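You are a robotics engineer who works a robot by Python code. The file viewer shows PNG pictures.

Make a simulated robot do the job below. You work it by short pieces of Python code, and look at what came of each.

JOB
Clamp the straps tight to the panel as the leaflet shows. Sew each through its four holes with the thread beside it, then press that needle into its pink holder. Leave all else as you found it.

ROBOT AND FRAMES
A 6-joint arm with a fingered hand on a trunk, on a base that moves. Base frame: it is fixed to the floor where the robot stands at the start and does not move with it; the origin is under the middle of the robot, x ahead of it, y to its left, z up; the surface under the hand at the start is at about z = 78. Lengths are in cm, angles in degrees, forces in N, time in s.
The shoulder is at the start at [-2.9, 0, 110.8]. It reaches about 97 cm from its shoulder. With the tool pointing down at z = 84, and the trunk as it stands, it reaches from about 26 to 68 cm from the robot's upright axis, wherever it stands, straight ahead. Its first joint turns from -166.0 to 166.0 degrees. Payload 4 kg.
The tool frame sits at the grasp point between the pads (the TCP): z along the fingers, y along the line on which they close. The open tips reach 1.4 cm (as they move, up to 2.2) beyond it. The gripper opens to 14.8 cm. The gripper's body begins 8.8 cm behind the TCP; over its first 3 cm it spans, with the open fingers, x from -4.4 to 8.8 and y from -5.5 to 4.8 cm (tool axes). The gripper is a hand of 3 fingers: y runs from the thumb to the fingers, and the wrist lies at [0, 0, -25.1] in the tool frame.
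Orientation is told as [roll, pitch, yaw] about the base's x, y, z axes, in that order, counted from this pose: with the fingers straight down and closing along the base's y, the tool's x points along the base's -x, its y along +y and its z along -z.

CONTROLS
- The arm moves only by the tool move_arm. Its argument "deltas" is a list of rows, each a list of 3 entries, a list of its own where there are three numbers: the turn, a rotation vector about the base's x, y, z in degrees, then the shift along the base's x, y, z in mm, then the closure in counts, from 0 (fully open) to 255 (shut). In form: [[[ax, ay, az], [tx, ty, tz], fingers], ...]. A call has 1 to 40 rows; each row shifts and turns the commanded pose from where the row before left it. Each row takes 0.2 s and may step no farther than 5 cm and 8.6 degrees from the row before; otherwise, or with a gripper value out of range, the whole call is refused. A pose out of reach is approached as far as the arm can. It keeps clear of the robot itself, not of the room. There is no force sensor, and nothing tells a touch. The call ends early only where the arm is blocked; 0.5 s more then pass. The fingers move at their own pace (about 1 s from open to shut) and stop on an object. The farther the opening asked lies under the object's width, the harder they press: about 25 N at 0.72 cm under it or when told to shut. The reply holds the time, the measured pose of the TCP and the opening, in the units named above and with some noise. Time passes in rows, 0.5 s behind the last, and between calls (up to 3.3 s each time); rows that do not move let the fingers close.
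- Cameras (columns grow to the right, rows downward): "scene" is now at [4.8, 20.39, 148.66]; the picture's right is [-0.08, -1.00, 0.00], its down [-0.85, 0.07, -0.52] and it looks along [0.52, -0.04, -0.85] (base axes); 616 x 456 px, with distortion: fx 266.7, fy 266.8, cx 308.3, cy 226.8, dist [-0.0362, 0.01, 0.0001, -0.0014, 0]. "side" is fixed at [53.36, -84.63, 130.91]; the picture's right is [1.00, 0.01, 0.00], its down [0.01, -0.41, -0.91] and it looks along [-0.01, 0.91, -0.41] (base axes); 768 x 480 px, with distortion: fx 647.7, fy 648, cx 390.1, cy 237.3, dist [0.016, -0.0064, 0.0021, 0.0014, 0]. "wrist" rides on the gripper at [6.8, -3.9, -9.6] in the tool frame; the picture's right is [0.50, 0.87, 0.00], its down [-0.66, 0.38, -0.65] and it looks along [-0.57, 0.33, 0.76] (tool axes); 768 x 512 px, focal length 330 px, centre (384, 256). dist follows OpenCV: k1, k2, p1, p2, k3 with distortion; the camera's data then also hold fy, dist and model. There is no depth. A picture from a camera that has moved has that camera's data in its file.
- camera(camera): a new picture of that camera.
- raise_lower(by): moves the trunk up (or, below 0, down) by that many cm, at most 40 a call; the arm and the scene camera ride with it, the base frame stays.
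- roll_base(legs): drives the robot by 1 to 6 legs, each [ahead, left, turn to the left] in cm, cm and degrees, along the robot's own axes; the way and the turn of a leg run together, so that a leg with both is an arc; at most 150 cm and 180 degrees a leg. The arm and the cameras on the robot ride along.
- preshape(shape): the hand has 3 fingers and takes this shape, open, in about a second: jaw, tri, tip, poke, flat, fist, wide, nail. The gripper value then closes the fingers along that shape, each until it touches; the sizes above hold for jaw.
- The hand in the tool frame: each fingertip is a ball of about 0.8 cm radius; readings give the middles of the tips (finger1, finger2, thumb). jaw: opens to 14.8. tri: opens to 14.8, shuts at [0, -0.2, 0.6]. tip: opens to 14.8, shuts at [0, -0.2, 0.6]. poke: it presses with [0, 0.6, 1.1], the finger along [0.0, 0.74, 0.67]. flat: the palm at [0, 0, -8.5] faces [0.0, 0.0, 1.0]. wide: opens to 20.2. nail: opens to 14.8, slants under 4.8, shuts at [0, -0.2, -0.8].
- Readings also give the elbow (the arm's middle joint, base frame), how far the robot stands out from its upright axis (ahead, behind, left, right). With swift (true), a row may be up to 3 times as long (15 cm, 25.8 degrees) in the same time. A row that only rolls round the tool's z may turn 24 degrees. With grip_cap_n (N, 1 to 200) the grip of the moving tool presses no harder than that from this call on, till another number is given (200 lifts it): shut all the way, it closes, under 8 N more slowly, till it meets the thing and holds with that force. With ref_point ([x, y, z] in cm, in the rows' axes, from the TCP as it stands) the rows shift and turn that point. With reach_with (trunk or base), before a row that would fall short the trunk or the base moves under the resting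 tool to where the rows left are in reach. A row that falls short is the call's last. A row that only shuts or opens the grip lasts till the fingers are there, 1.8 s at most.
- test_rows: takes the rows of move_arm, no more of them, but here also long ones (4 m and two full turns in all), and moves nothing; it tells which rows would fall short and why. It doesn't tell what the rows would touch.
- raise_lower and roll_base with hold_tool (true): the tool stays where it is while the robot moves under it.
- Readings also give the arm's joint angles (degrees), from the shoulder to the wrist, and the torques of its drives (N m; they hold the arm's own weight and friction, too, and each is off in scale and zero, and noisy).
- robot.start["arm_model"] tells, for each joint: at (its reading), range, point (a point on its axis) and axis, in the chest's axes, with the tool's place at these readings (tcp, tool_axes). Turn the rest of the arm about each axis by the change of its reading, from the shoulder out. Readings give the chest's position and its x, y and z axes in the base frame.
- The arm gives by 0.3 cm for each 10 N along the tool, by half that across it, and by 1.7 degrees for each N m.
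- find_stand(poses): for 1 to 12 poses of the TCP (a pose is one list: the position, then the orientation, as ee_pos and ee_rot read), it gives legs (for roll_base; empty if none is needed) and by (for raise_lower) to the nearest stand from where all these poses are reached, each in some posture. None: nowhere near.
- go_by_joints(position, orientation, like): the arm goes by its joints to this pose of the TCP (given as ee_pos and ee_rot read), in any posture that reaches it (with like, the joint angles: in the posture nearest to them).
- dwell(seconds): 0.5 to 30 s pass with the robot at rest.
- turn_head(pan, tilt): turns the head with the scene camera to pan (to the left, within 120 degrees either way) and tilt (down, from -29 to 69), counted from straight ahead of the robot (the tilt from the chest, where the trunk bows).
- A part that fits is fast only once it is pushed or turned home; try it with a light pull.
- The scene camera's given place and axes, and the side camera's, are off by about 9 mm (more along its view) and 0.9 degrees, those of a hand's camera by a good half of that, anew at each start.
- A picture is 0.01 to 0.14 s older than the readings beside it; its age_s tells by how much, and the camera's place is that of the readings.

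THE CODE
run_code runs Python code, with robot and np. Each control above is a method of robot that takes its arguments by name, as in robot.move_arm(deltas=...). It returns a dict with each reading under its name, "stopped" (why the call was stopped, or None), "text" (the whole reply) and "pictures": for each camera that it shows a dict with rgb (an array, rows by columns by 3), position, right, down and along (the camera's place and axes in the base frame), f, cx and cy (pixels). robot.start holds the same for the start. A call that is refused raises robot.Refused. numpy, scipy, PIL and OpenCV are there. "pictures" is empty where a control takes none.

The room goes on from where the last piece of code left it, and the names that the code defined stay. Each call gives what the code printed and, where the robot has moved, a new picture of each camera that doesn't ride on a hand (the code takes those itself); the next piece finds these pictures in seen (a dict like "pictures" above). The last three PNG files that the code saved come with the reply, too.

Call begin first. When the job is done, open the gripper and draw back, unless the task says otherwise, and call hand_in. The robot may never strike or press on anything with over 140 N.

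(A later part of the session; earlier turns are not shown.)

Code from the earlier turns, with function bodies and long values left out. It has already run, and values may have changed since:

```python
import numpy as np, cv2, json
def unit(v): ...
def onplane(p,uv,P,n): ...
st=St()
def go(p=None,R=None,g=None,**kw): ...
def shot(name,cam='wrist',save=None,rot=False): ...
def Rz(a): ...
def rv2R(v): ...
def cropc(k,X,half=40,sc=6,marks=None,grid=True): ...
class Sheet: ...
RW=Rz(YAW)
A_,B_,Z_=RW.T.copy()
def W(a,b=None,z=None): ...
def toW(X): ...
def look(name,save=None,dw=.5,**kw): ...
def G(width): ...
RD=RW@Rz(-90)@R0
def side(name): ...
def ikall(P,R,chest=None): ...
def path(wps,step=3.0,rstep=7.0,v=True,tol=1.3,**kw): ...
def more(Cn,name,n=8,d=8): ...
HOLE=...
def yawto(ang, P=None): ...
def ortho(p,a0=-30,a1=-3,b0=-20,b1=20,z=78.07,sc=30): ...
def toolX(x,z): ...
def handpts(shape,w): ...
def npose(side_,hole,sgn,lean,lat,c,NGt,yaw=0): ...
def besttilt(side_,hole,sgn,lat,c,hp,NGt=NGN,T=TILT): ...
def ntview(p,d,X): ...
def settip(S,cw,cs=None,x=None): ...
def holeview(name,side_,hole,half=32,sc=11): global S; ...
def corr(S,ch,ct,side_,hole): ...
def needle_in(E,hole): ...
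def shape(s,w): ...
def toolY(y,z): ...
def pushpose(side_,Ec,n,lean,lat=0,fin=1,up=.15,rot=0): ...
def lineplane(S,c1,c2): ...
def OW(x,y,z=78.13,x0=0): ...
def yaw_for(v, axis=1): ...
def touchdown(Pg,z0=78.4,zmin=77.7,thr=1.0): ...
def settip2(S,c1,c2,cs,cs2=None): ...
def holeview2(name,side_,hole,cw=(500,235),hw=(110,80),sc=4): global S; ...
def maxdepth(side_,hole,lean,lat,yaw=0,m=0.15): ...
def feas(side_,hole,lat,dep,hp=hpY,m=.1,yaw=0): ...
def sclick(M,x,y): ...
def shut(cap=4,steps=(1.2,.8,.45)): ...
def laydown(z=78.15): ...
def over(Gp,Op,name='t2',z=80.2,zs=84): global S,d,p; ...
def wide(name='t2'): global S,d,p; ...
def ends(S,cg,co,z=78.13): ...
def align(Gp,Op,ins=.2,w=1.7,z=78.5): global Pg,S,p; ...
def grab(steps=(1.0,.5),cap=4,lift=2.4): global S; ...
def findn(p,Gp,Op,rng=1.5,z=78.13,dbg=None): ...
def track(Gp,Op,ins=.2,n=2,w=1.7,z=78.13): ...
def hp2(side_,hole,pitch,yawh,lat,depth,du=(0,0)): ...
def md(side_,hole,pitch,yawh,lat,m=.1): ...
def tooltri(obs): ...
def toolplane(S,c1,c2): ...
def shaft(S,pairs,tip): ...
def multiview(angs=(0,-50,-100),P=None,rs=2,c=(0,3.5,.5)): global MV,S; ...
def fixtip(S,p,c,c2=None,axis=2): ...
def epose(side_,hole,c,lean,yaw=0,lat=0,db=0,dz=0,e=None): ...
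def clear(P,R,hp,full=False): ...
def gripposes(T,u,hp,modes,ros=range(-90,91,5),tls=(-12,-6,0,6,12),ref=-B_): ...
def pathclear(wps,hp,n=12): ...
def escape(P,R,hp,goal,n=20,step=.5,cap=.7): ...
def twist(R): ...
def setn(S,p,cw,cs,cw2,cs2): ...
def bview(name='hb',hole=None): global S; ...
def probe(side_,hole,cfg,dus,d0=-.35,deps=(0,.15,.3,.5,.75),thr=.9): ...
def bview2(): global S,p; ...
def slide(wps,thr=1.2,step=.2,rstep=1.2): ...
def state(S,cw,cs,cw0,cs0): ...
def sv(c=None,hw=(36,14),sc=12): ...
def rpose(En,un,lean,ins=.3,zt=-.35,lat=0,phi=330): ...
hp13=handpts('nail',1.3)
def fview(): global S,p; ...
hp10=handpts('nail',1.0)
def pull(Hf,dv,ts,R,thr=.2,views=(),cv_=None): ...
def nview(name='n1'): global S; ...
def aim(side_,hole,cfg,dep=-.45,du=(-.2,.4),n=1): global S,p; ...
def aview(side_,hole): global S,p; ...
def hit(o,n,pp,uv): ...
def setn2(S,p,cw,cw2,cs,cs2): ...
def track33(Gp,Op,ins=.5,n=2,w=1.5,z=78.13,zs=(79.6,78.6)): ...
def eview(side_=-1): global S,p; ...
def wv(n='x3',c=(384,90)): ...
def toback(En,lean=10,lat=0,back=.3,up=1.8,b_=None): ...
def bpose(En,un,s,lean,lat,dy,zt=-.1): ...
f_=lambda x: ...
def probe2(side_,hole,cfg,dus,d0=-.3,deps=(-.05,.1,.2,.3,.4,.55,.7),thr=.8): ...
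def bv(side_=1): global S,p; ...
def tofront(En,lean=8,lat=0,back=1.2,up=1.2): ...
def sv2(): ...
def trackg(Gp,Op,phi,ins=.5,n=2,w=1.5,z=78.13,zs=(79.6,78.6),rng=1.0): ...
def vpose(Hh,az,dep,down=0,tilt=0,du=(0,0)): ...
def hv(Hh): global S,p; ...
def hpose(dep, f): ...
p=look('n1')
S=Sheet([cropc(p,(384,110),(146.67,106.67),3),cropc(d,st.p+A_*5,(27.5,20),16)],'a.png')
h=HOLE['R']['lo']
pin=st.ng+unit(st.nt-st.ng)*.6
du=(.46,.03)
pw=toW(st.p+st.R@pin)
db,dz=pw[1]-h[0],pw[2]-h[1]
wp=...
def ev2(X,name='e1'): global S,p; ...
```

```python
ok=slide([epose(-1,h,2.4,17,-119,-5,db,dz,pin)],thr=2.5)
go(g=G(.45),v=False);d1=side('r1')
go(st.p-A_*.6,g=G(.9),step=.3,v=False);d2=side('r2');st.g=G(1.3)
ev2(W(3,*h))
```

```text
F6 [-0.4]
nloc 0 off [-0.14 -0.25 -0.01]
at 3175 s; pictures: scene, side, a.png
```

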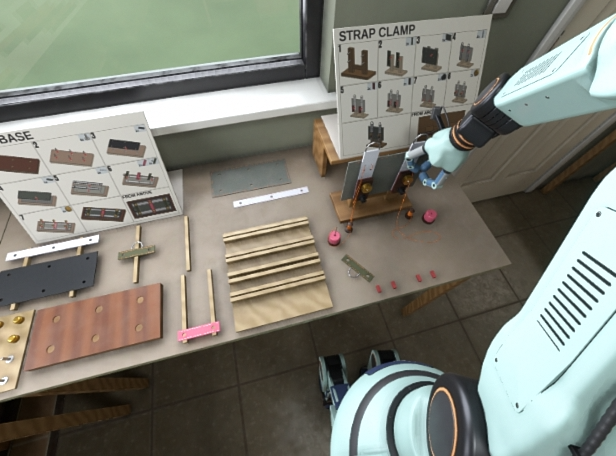

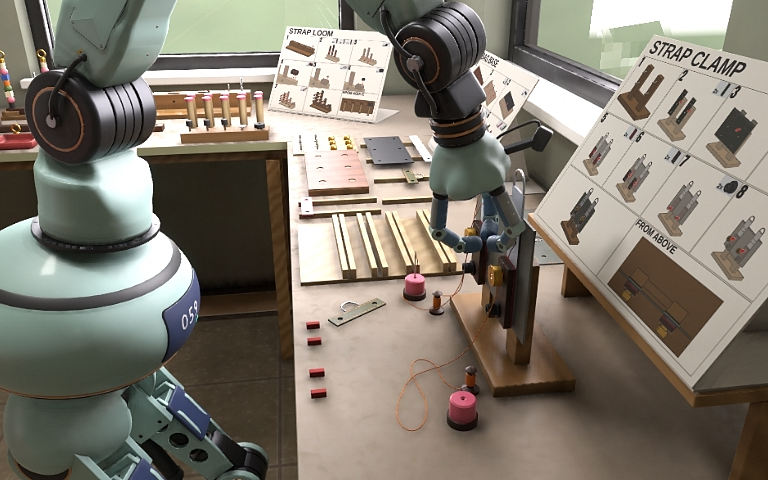

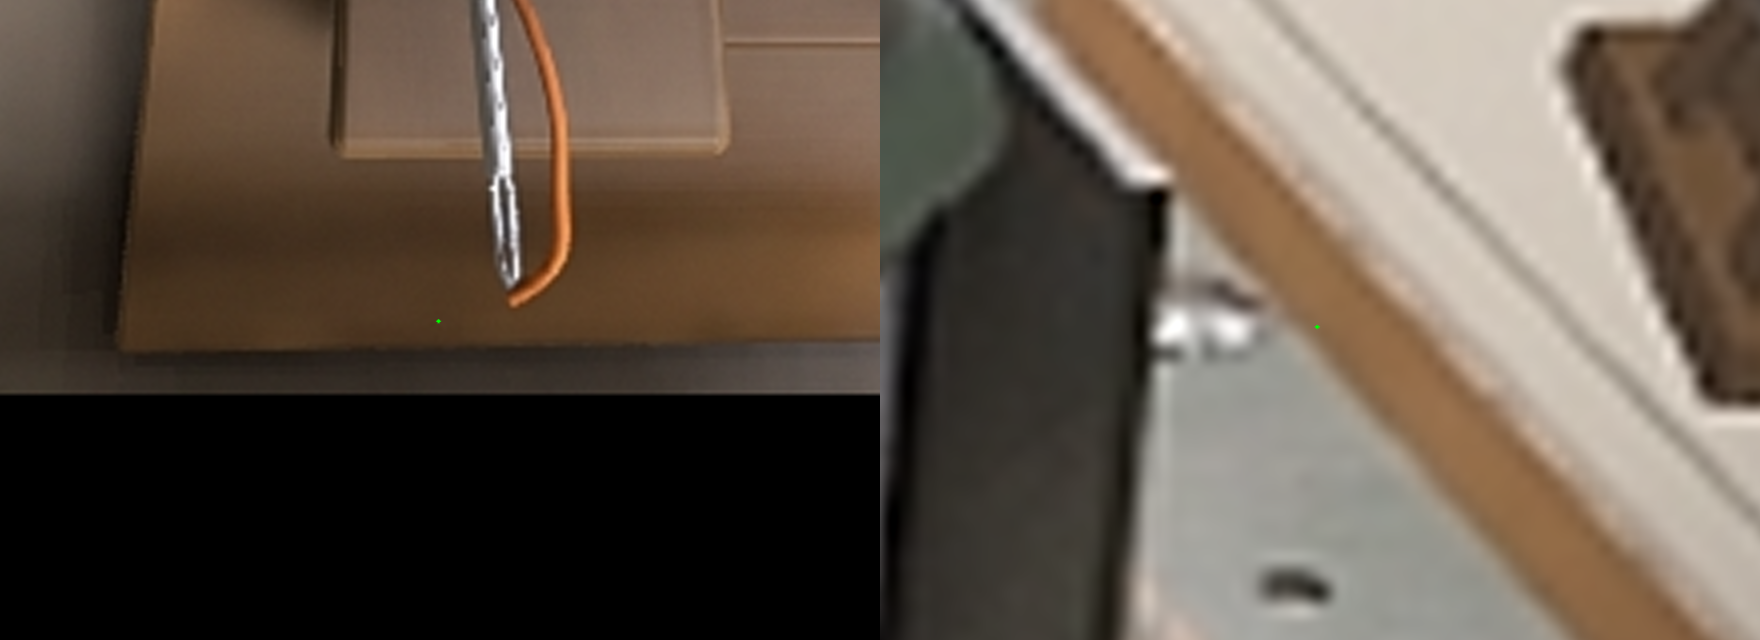

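```python
st.g=G(.9);shut(5,(.5,))
ok=slide([epose(-1,h,2.35,17,-119,-5,db,dz,pin)],thr=2.5)
ev2(W(3,*h));S1=S.items
go(g=G(.45),v=False);go(g=G(1.0),v=False)
ev2(W(3,*h));S=Sheet(S1+S.items,'a.png',2)
```

```text
0.0 [[0.73, 0.34, -0.78], [-0.64, 0.42, -0.84], [0.04, -0.8, -0.71]]
F6 [-0.0, 0.4]
nloc 0 off [-0.2  -0.31  0.1 ]
nloc 0 off [-0.2  -0.31  0.11]
at 3187 s; pictures: scene, side, a.png
```

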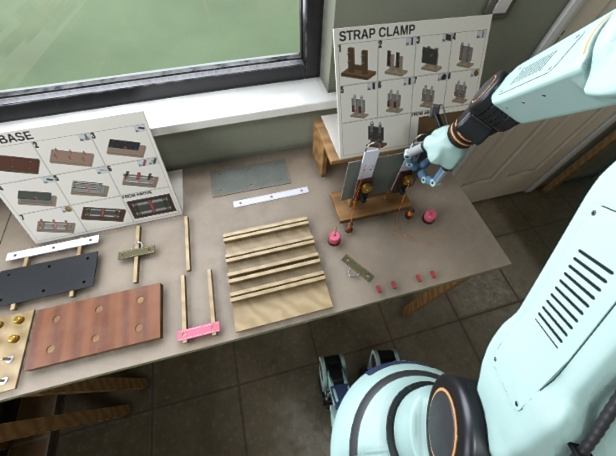

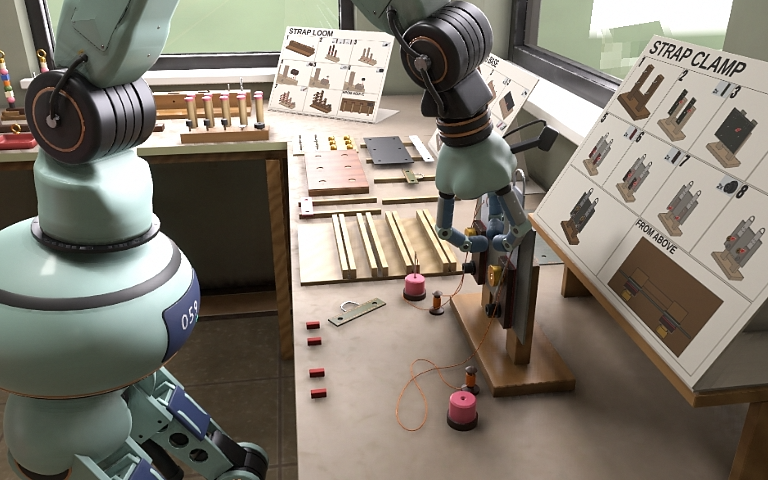

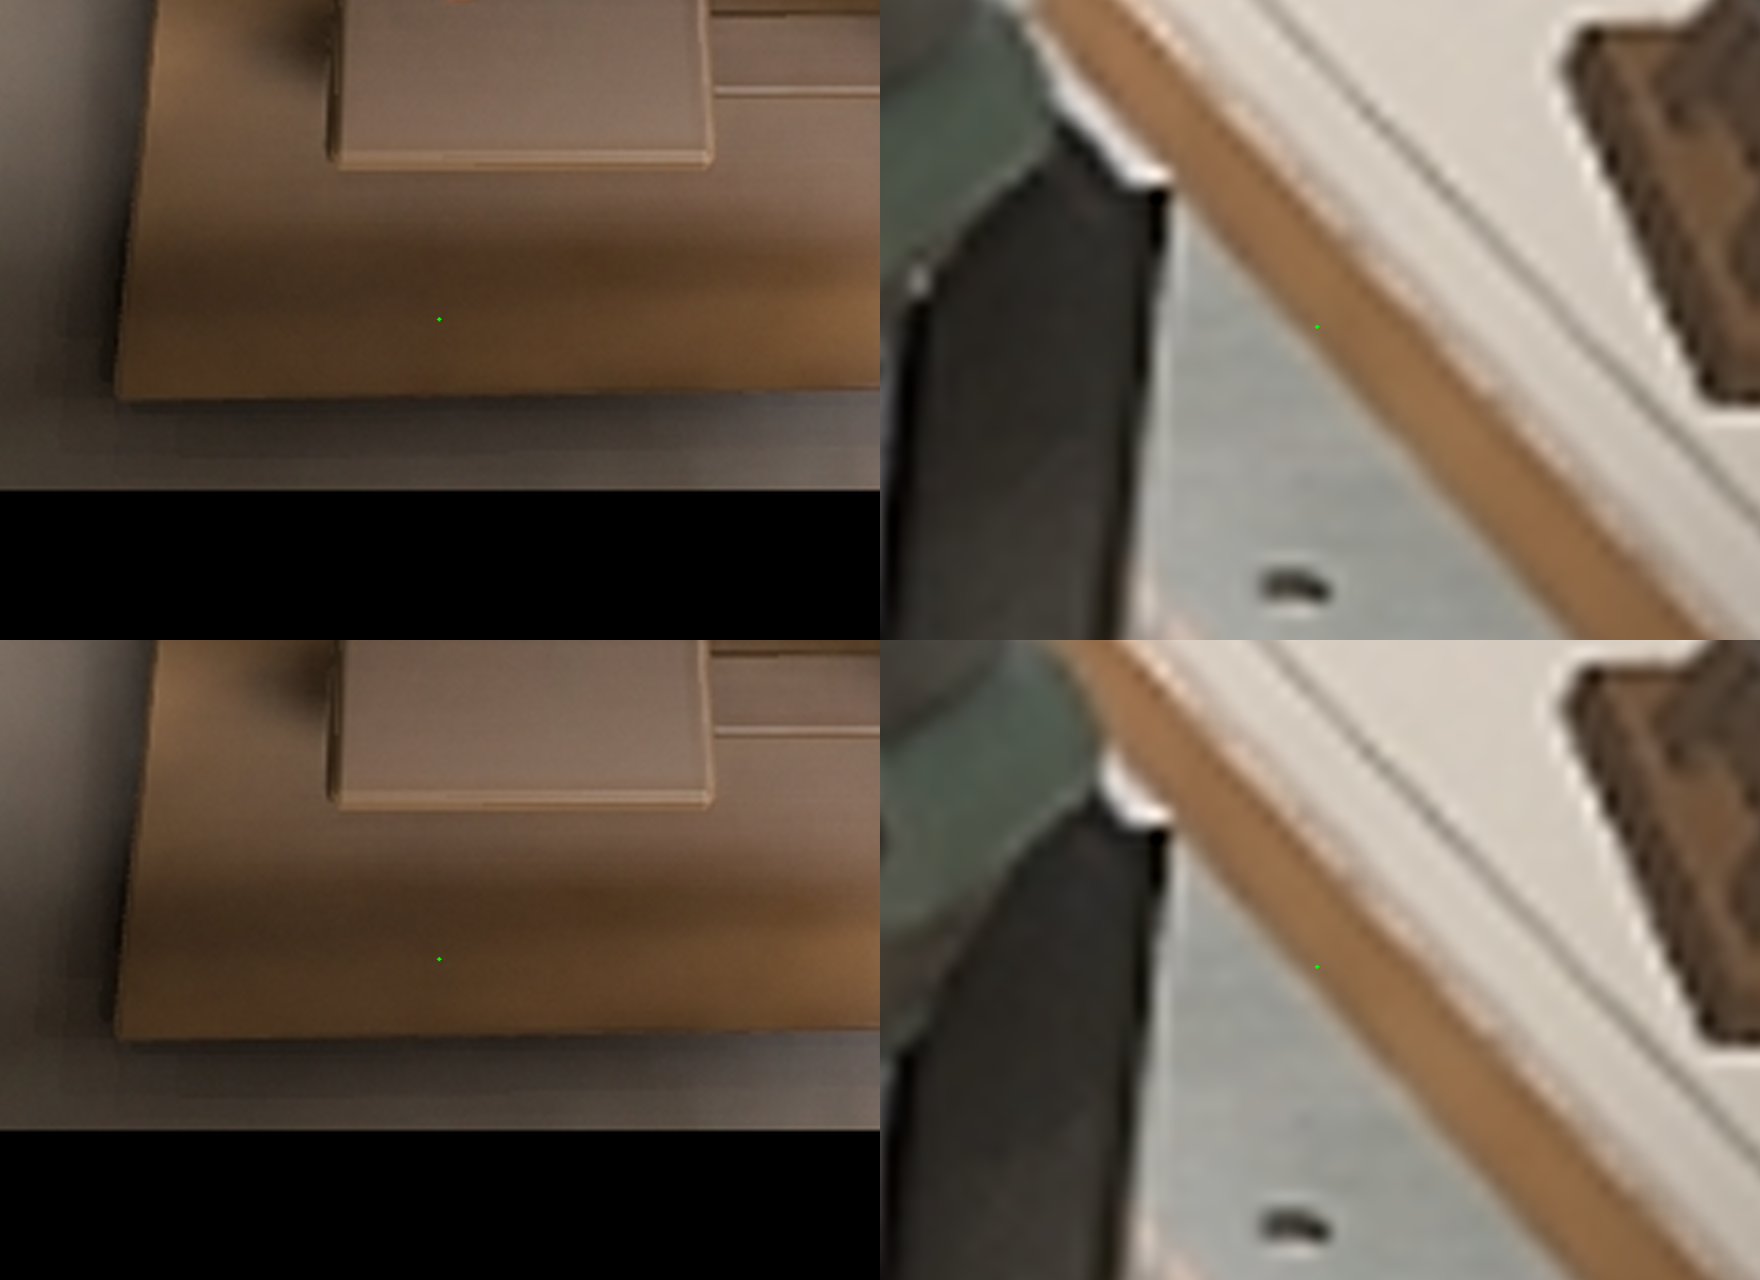

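```python
d=side('s');ps=shot('sc','scene')
Sheet([cropc(d,W(-5,-7,88),(80,110),5),cropc(ps,W(-5,-7,88),(40,55),10)],'b.png')
S=Sheet([cropc(p,(384,200),(293.34,213.34),2.5)],'a.png')
```

```text
at 3191 s; pictures: b.png, a.png
```

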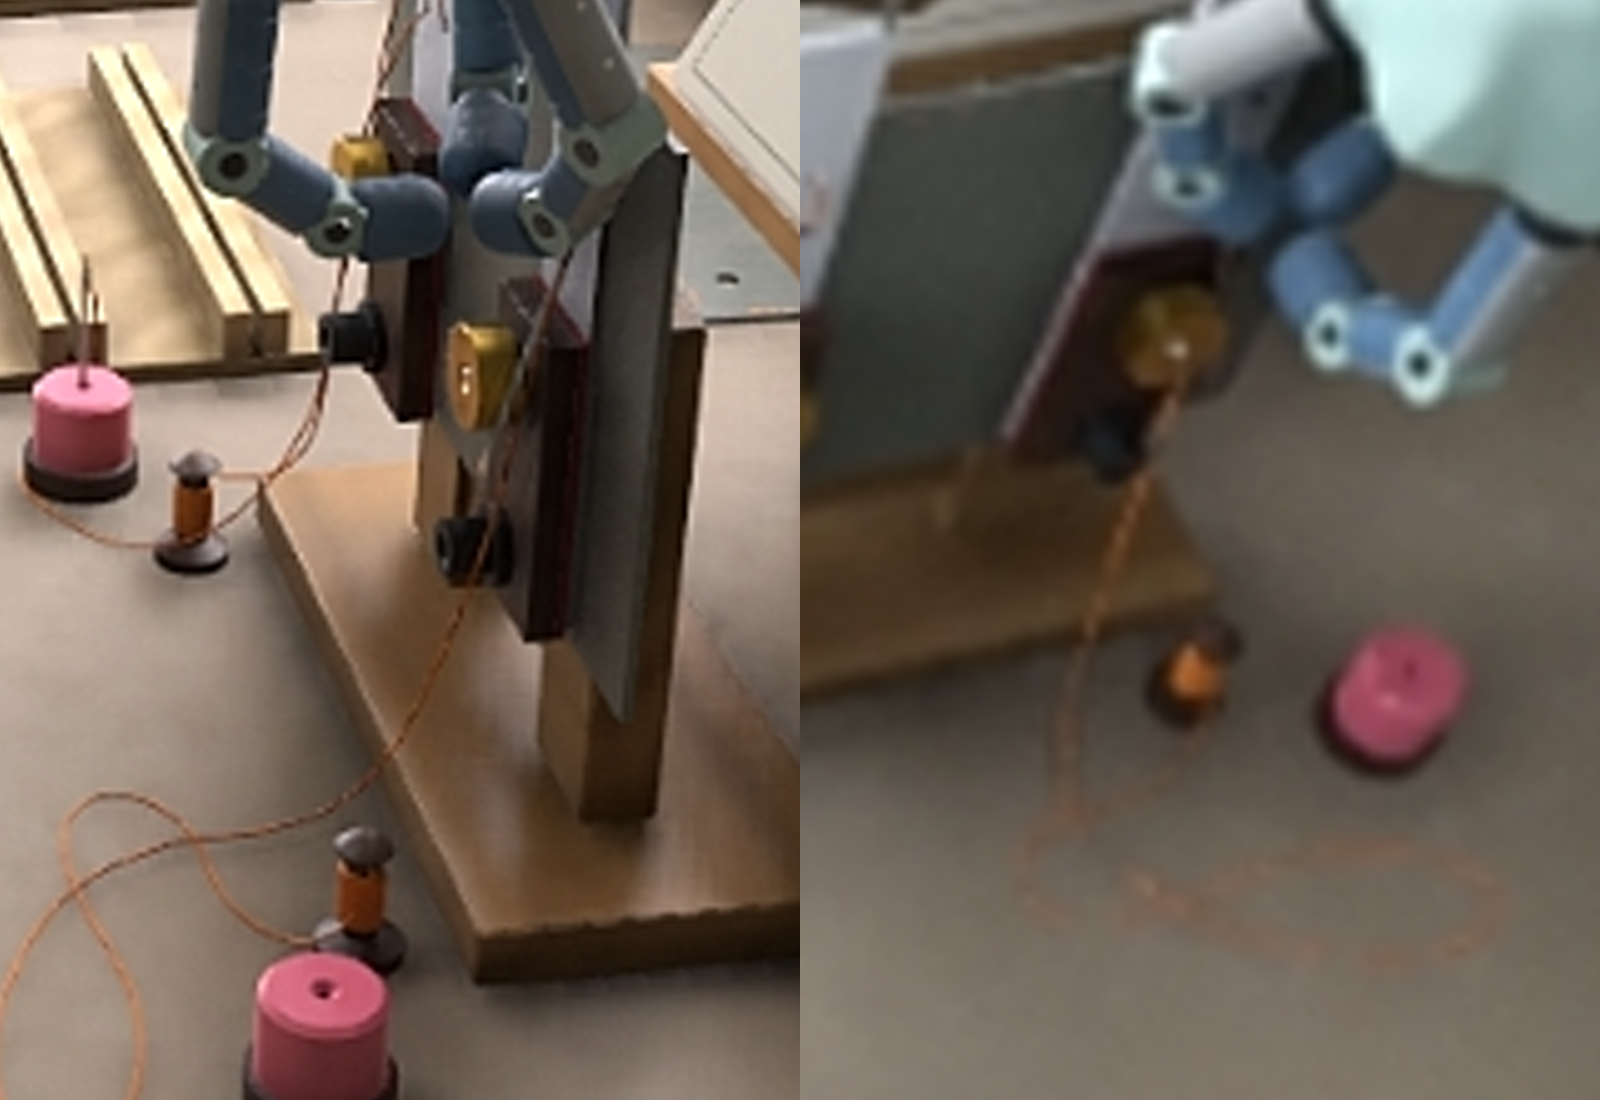

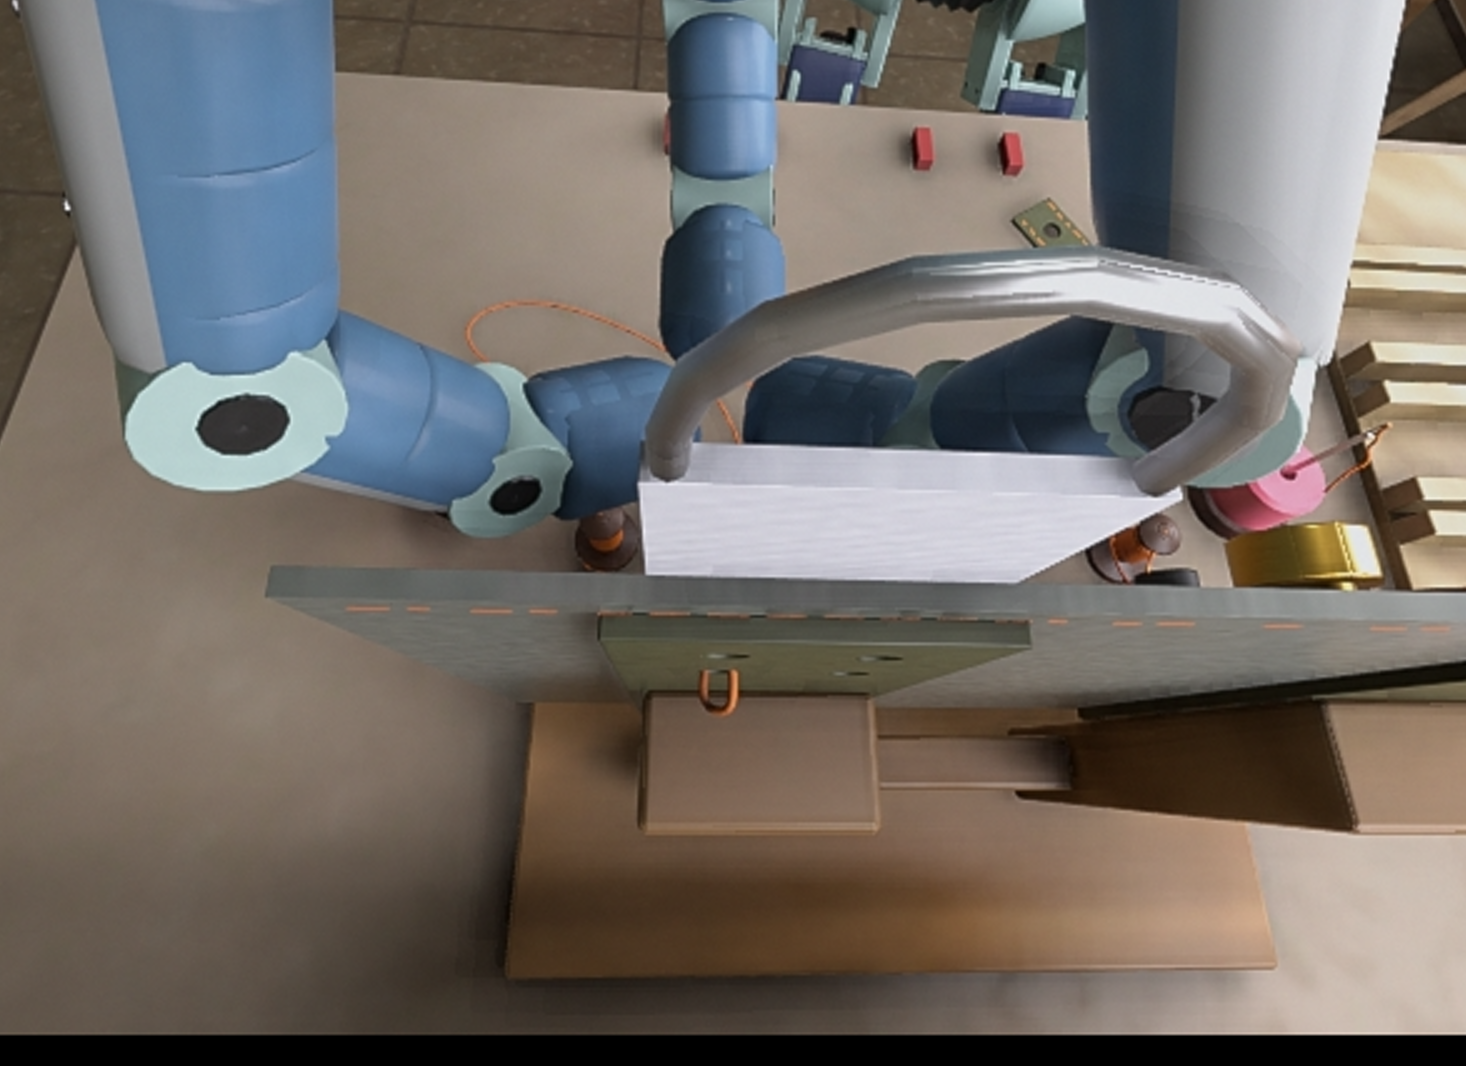

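```python
path([(st.p-A_*2.5+Z_*.5,st.R),(W(-10,-7,101),Rz(-120)@RD)],step=1.5,rstep=5,v=False)
d=side('s');Sheet([cropc(d,W(-3,-7,92),(44,64),10)],'b.png')
Rv=rv2R(B_*np.radians(-25))@Rz(60)@RD
print(ikall(W(-11,-8,99),Rv))
```

```text
[array([  26.02,    6.89,    0.  ,  125.93,   45.3 ,   25.28, -133.92]), array([  26.03,    6.89,    0.  ,  125.93, -134.73,  -25.29,   46.11])]
at 3196 s; pictures: scene, side, b.png
```

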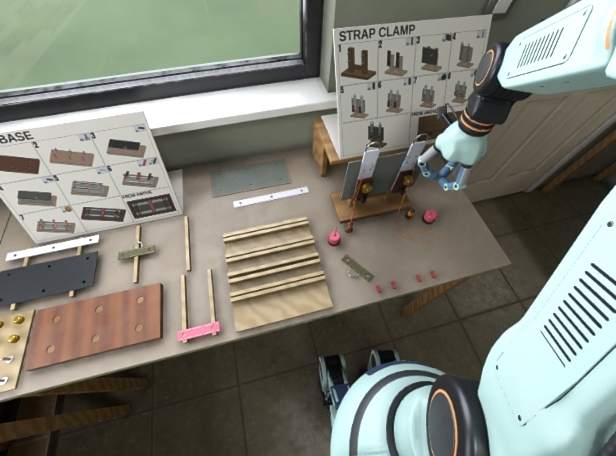

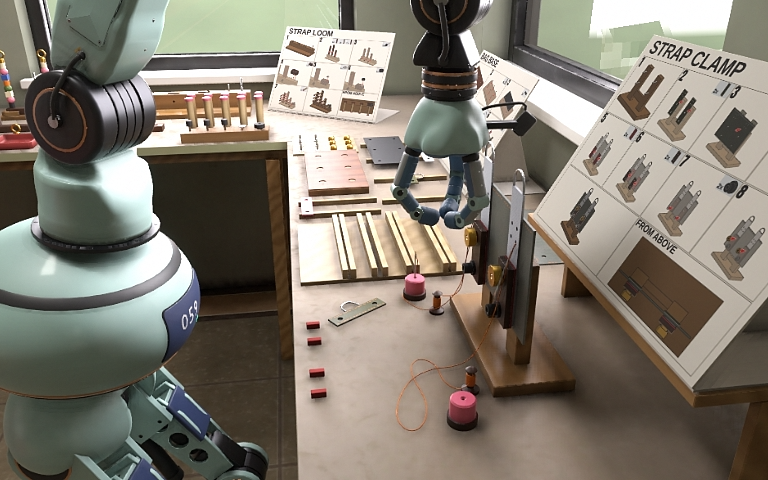

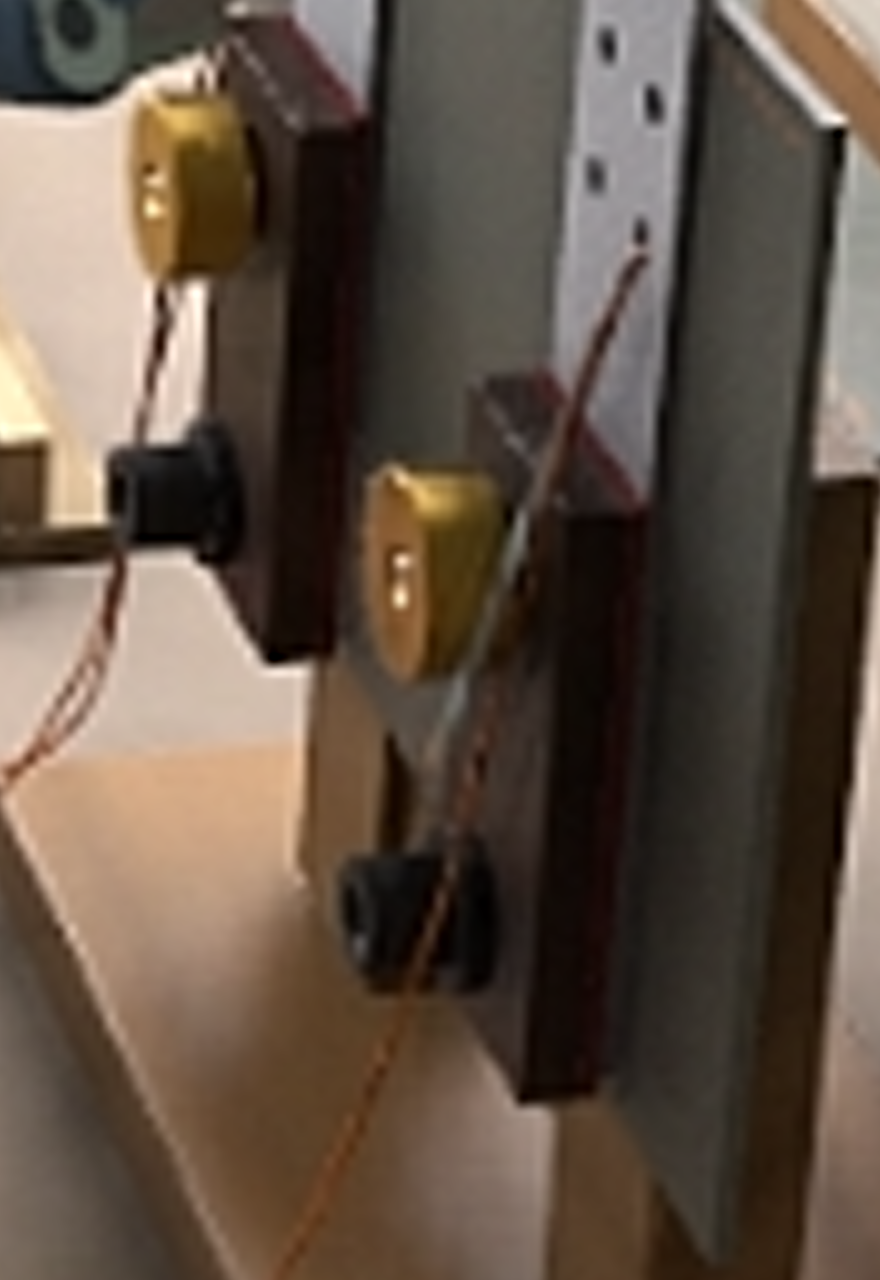

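```python
go(W(-15,-7,100),v=False);yawto(80,W(-15,-7,96));go(W(-14,-6,86),v=False)
p=look('t3');d=side('s')
S=Sheet([cropc(p,(384,230),(220,160),4)],'a.png');Sheet([cropc(d,W(-6,-7,87),(80,110),5)],'b.png')
```

```text
loc n 0 corr [0. 0. 0. 0. 0. 0.] tool W [-14.19  -6.26  86.  ] vs cmd [-0.19 -0.26  0.  ] [ 0.46 -0.17 -0.5 ]
at 3209 s; pictures: scene, side, a.png, b.png
```

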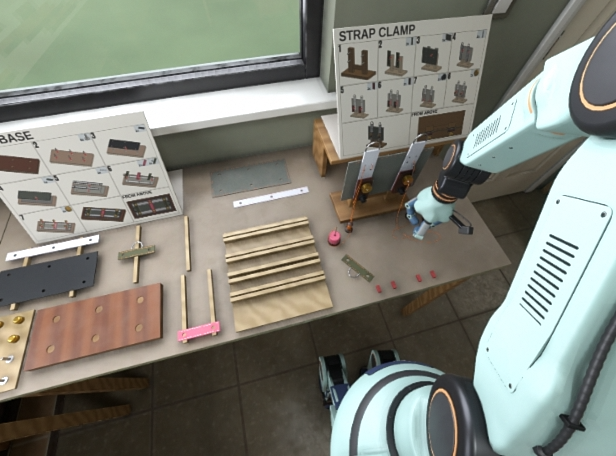

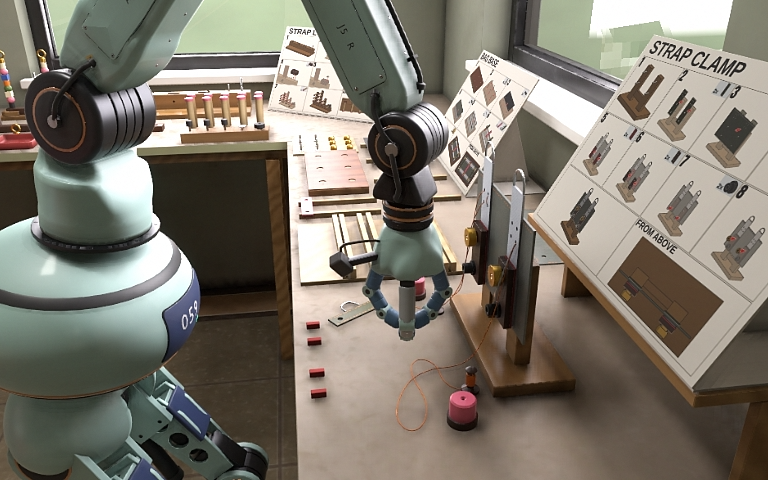

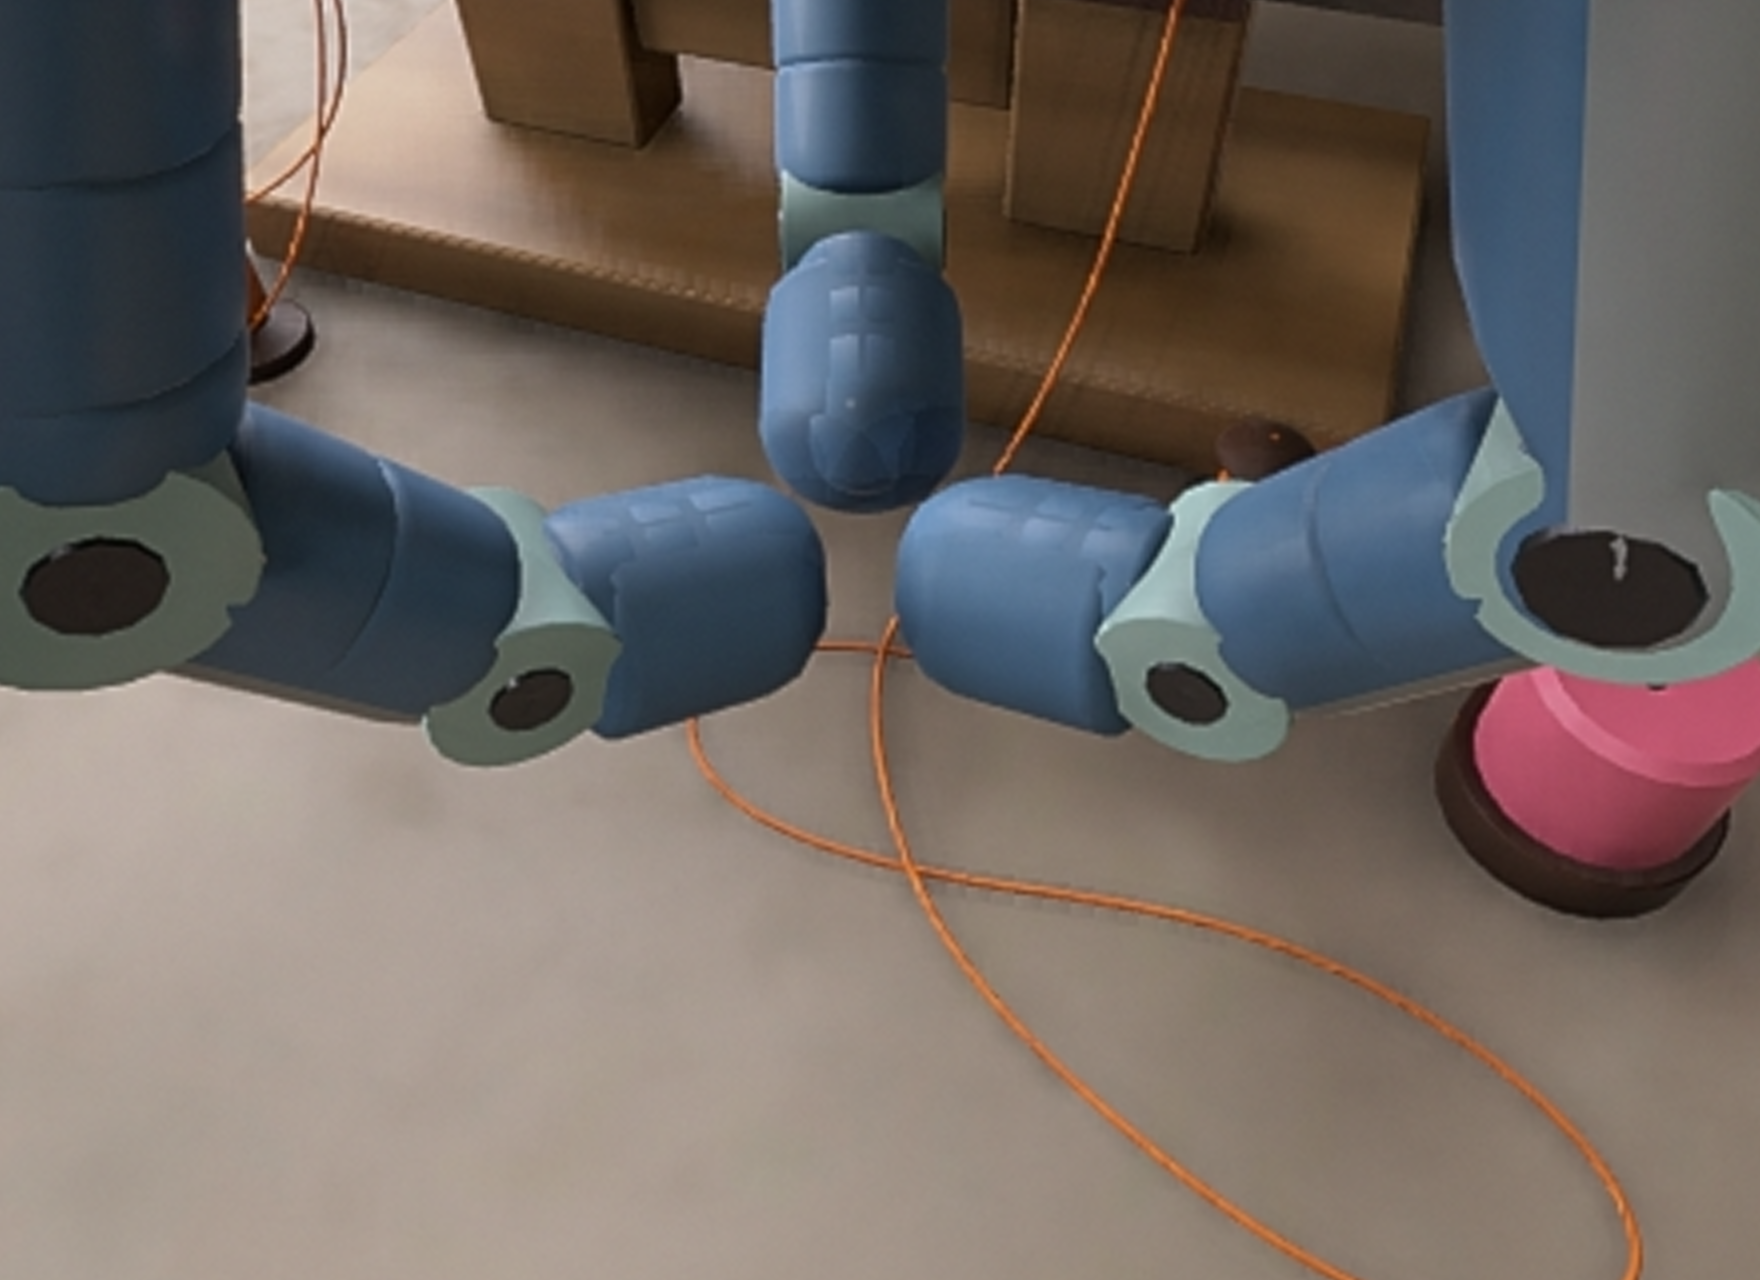

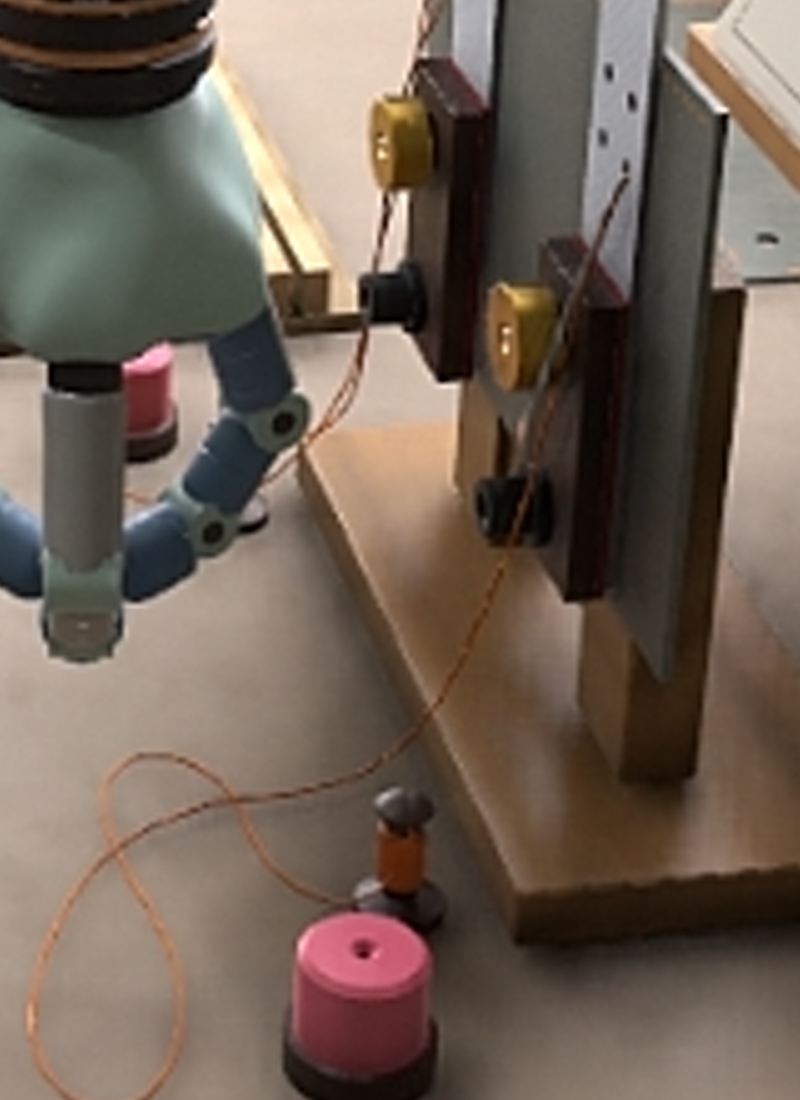

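```python
T1=onplane(*S(985,995),W(0,0,78.08),Z_);T2=onplane(*S(1110,1115),W(0,0,78.08),Z_);Tm=onplane(*S(1045,1058),W(0,0,78.08),Z_);print(toW(T1),toW(T2),toW(Tm))
v=unit(T2-T1);yw=yaw_for(v,0);print(yw)
off=p['TP']-p['cp']
go(np.r_[(Tm-off)[:2],81],Rz(yw)@RD,G(1.3),v=False);print(clear(np.r_[(Tm-off)[:2],77.9],st.R,hp13,True));p=look('t3',v=False)
S=Sheet([cropc(p,(384,230),(146.67,106.67),3,marks=[T1,T2,Tm])],'a.png')
```

```text
[-14.65  -8.07  78.08] [-15.64 -10.03  78.08] [-15.21  -9.06  78.08]
153.3504387913224
t3215 pos [ 54.27 -15.52  81.94] rot [ 0.4  1.2 58.5] err [0.03 0.2  0.94] [ -0.93   0.86 -14.4 ] w 1.2 q [19.8, 31.8, 0.0, 116.6, 4.3, 24.3, -172.3] 
t: 3214.7
ee_pos: [54.27, -15.52, 81.94]
ee_rot: [0.4, 1.2, 58.5]
grip_width: 1.2
shape: nail
fingertips: [[1.31, 0.7, -0.8], [-1.12, 0.72, -0.83], [0.03, -1.43, -0.79]]
joint angles: [19.8, 31.8, 0.0, 116.6, 4.3, 24.3, -172.3]
joint torques: [0.72, -15.1, 0.49, -5.08, -0.34, -0.11, -0.08]
elbow: [38.92, -7.88, 137.01]
out of reach, approached as far as the arm can: row 10 (row 10: joint 6 at its end (1 is at the shoulder); short by 0.7 cm and 7.0 degrees)
joints allow a turn about the tool's z of: [340.0, 0.0]
trunk travel left (down, up): [-25.9, 5.8]
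robot x, y, heading: [16.07, -0.3, -0.0]
stands out: [44.7, 28.8, 34.0, 26.1]
chest position: [10.19, 0.01, 111.14]
chest axes: [[0.9891, -0.003, -0.1475], [0.0031, 1.0, -0.0001], [0.1475, -0.0003, 0.9891]]
head pan, tilt: [-4.6, 58.6]
Traceback (most recent call last):
  File "code422", line 4, in <module>
    go(np.r_[(Tm-off)[:2],81],Rz(yw)@RD,G(1.3),v=False);print(clear(np.r_[(Tm-off)[:2],77.9],st.R,hp13,True));p=look('t3',v=False)
    ~~^^^^^^^^^^^^^^^^^^^^^^^^^^^^^^^^^^^^^^^^^^^^^^^^^
  File "code3", line 32, in go
    def go(p=None,R=None,g=None,**kw): return path([(p,R,g)],**kw)
                                              ~~~~^^^^^^^^^^^^^^^^
  File "code90", line 16, in path
    rep(r); print(r['text']); sync(); raise RuntimeError('stopped/short '+str(r['stopped']))
                                      ^^^^^^^^^^^^^^^^^^^^^^^^^^^^^^^^^^^^^^^^^^^^^^^^^^^^^^
RuntimeError: stopped/short None
at 3215 s; pictures: scene, side
```

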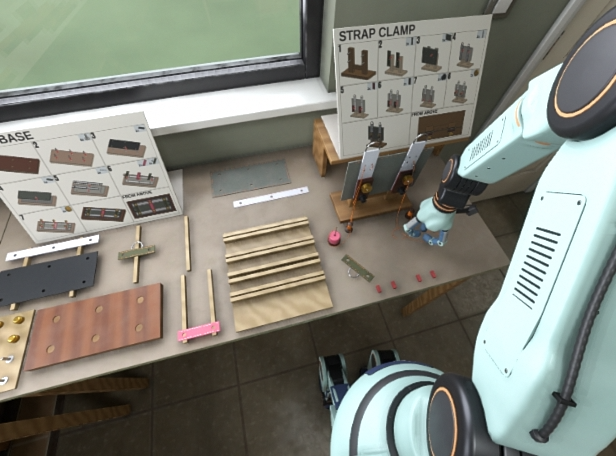

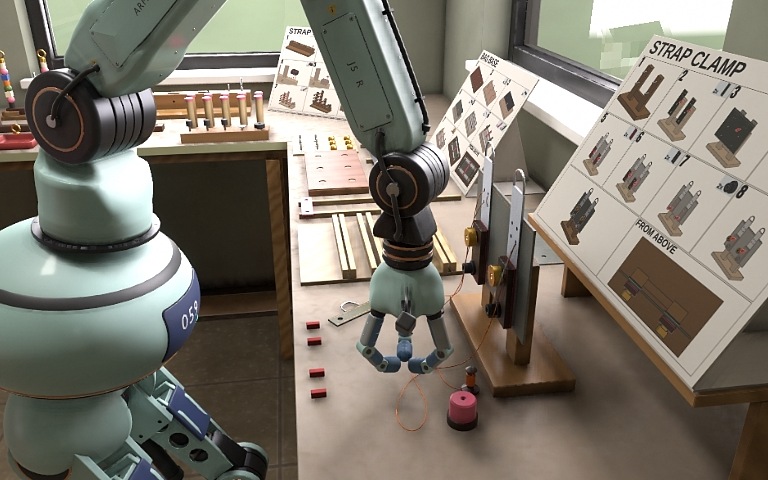

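```python
go(np.r_[(T2-off)[:2],81],Rz(98)@RD,G(1.2),v=False);print(clear(np.r_[(T2-off)[:2],77.9],st.R,hp13,True));p=look('t3',v=False)
S=Sheet([cropc(p,(384,230),(146.67,106.67),3,marks=[T1,T2,Tm])],'a.png')
```

```text
(np.float64(-0.04), array([ 1.23,  0.71, -0.86,  0.8 ]), array([-30.,  40., -60., 100.,  70.,  78.]), np.float64(14.1), array([ -3.6,   0. , -10. ,   1.3]))
at 3221 s; pictures: scene, side, a.png
```

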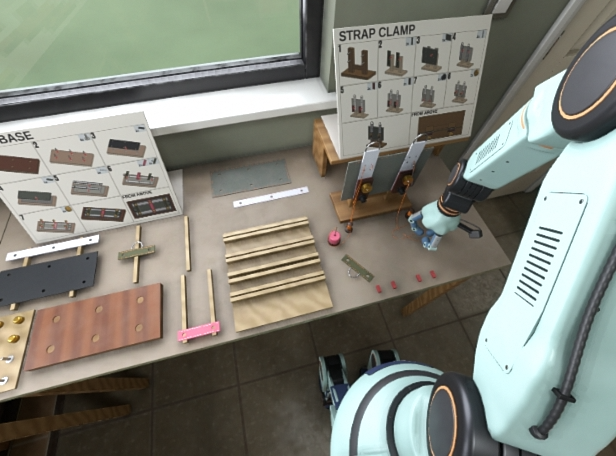

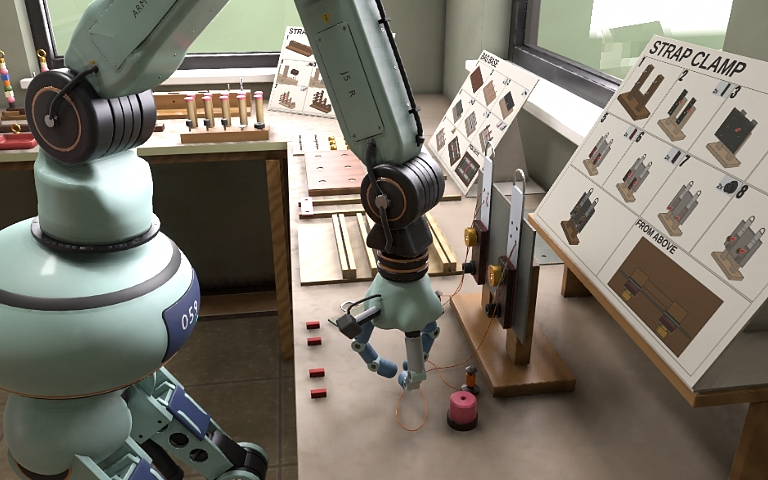

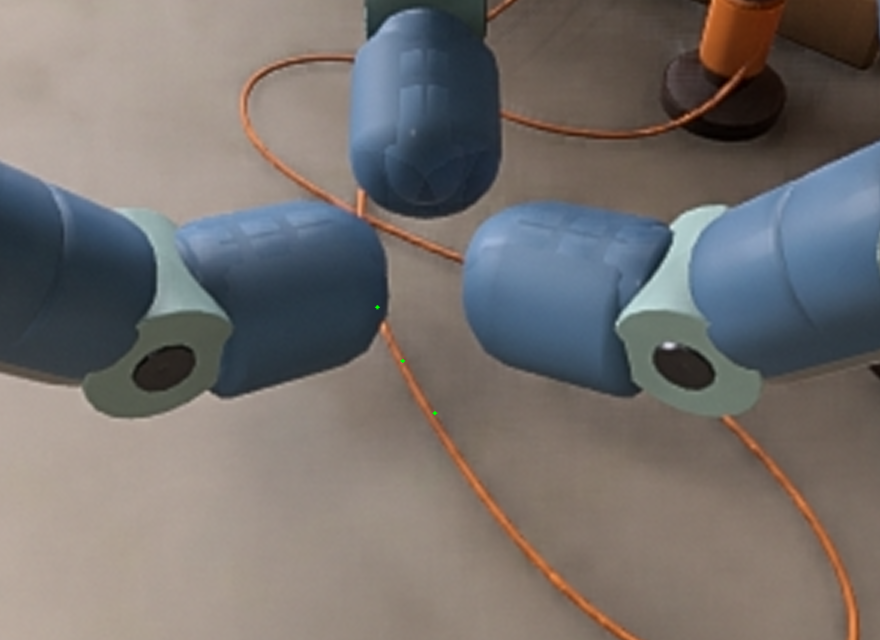

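```python
f1=st.R@np.array([.866,.5,0]);off=p['TP']-p['cp']
touchdown(T2-off-f1*.25,z0=78.2,zmin=77.45);p1=look('t3',v=False,dw=0);shut(5,());p2=look('t4',v=False,dw=0)
go(st.p+Z_*3,step=.6,v=False);p3=look('t5',v=False);d=side('t5s');print(st.last['fingertips'])
S=Sheet([cropc(p1,(384,230),(146.67,106.67),3),cropc(p2,(384,230),(146.67,106.67),3),cropc(p3,(384,230),(146.67,106.67),3),cropc(d,st.p+A_*3,(55,40),8)],'a.png',2)
```

```text
down at 77.75 77.9 [-0.03  1.73 -0.01  1.2   0.05  0.   -0.03] [[1.18, 0.72, -0.77], [-1.17, 0.71, -0.79], [0.03, -1.43, -0.79]]
0.0 [[0.68, 0.42, -0.92], [-0.66, 0.45, -0.76], [-0.02, -0.84, -0.77]]
[[0.74, 0.5, -0.78], [-0.66, 0.38, -0.71], [0.0, -0.77, -0.74]]
at 3236 s; pictures: scene, side, a.png
```

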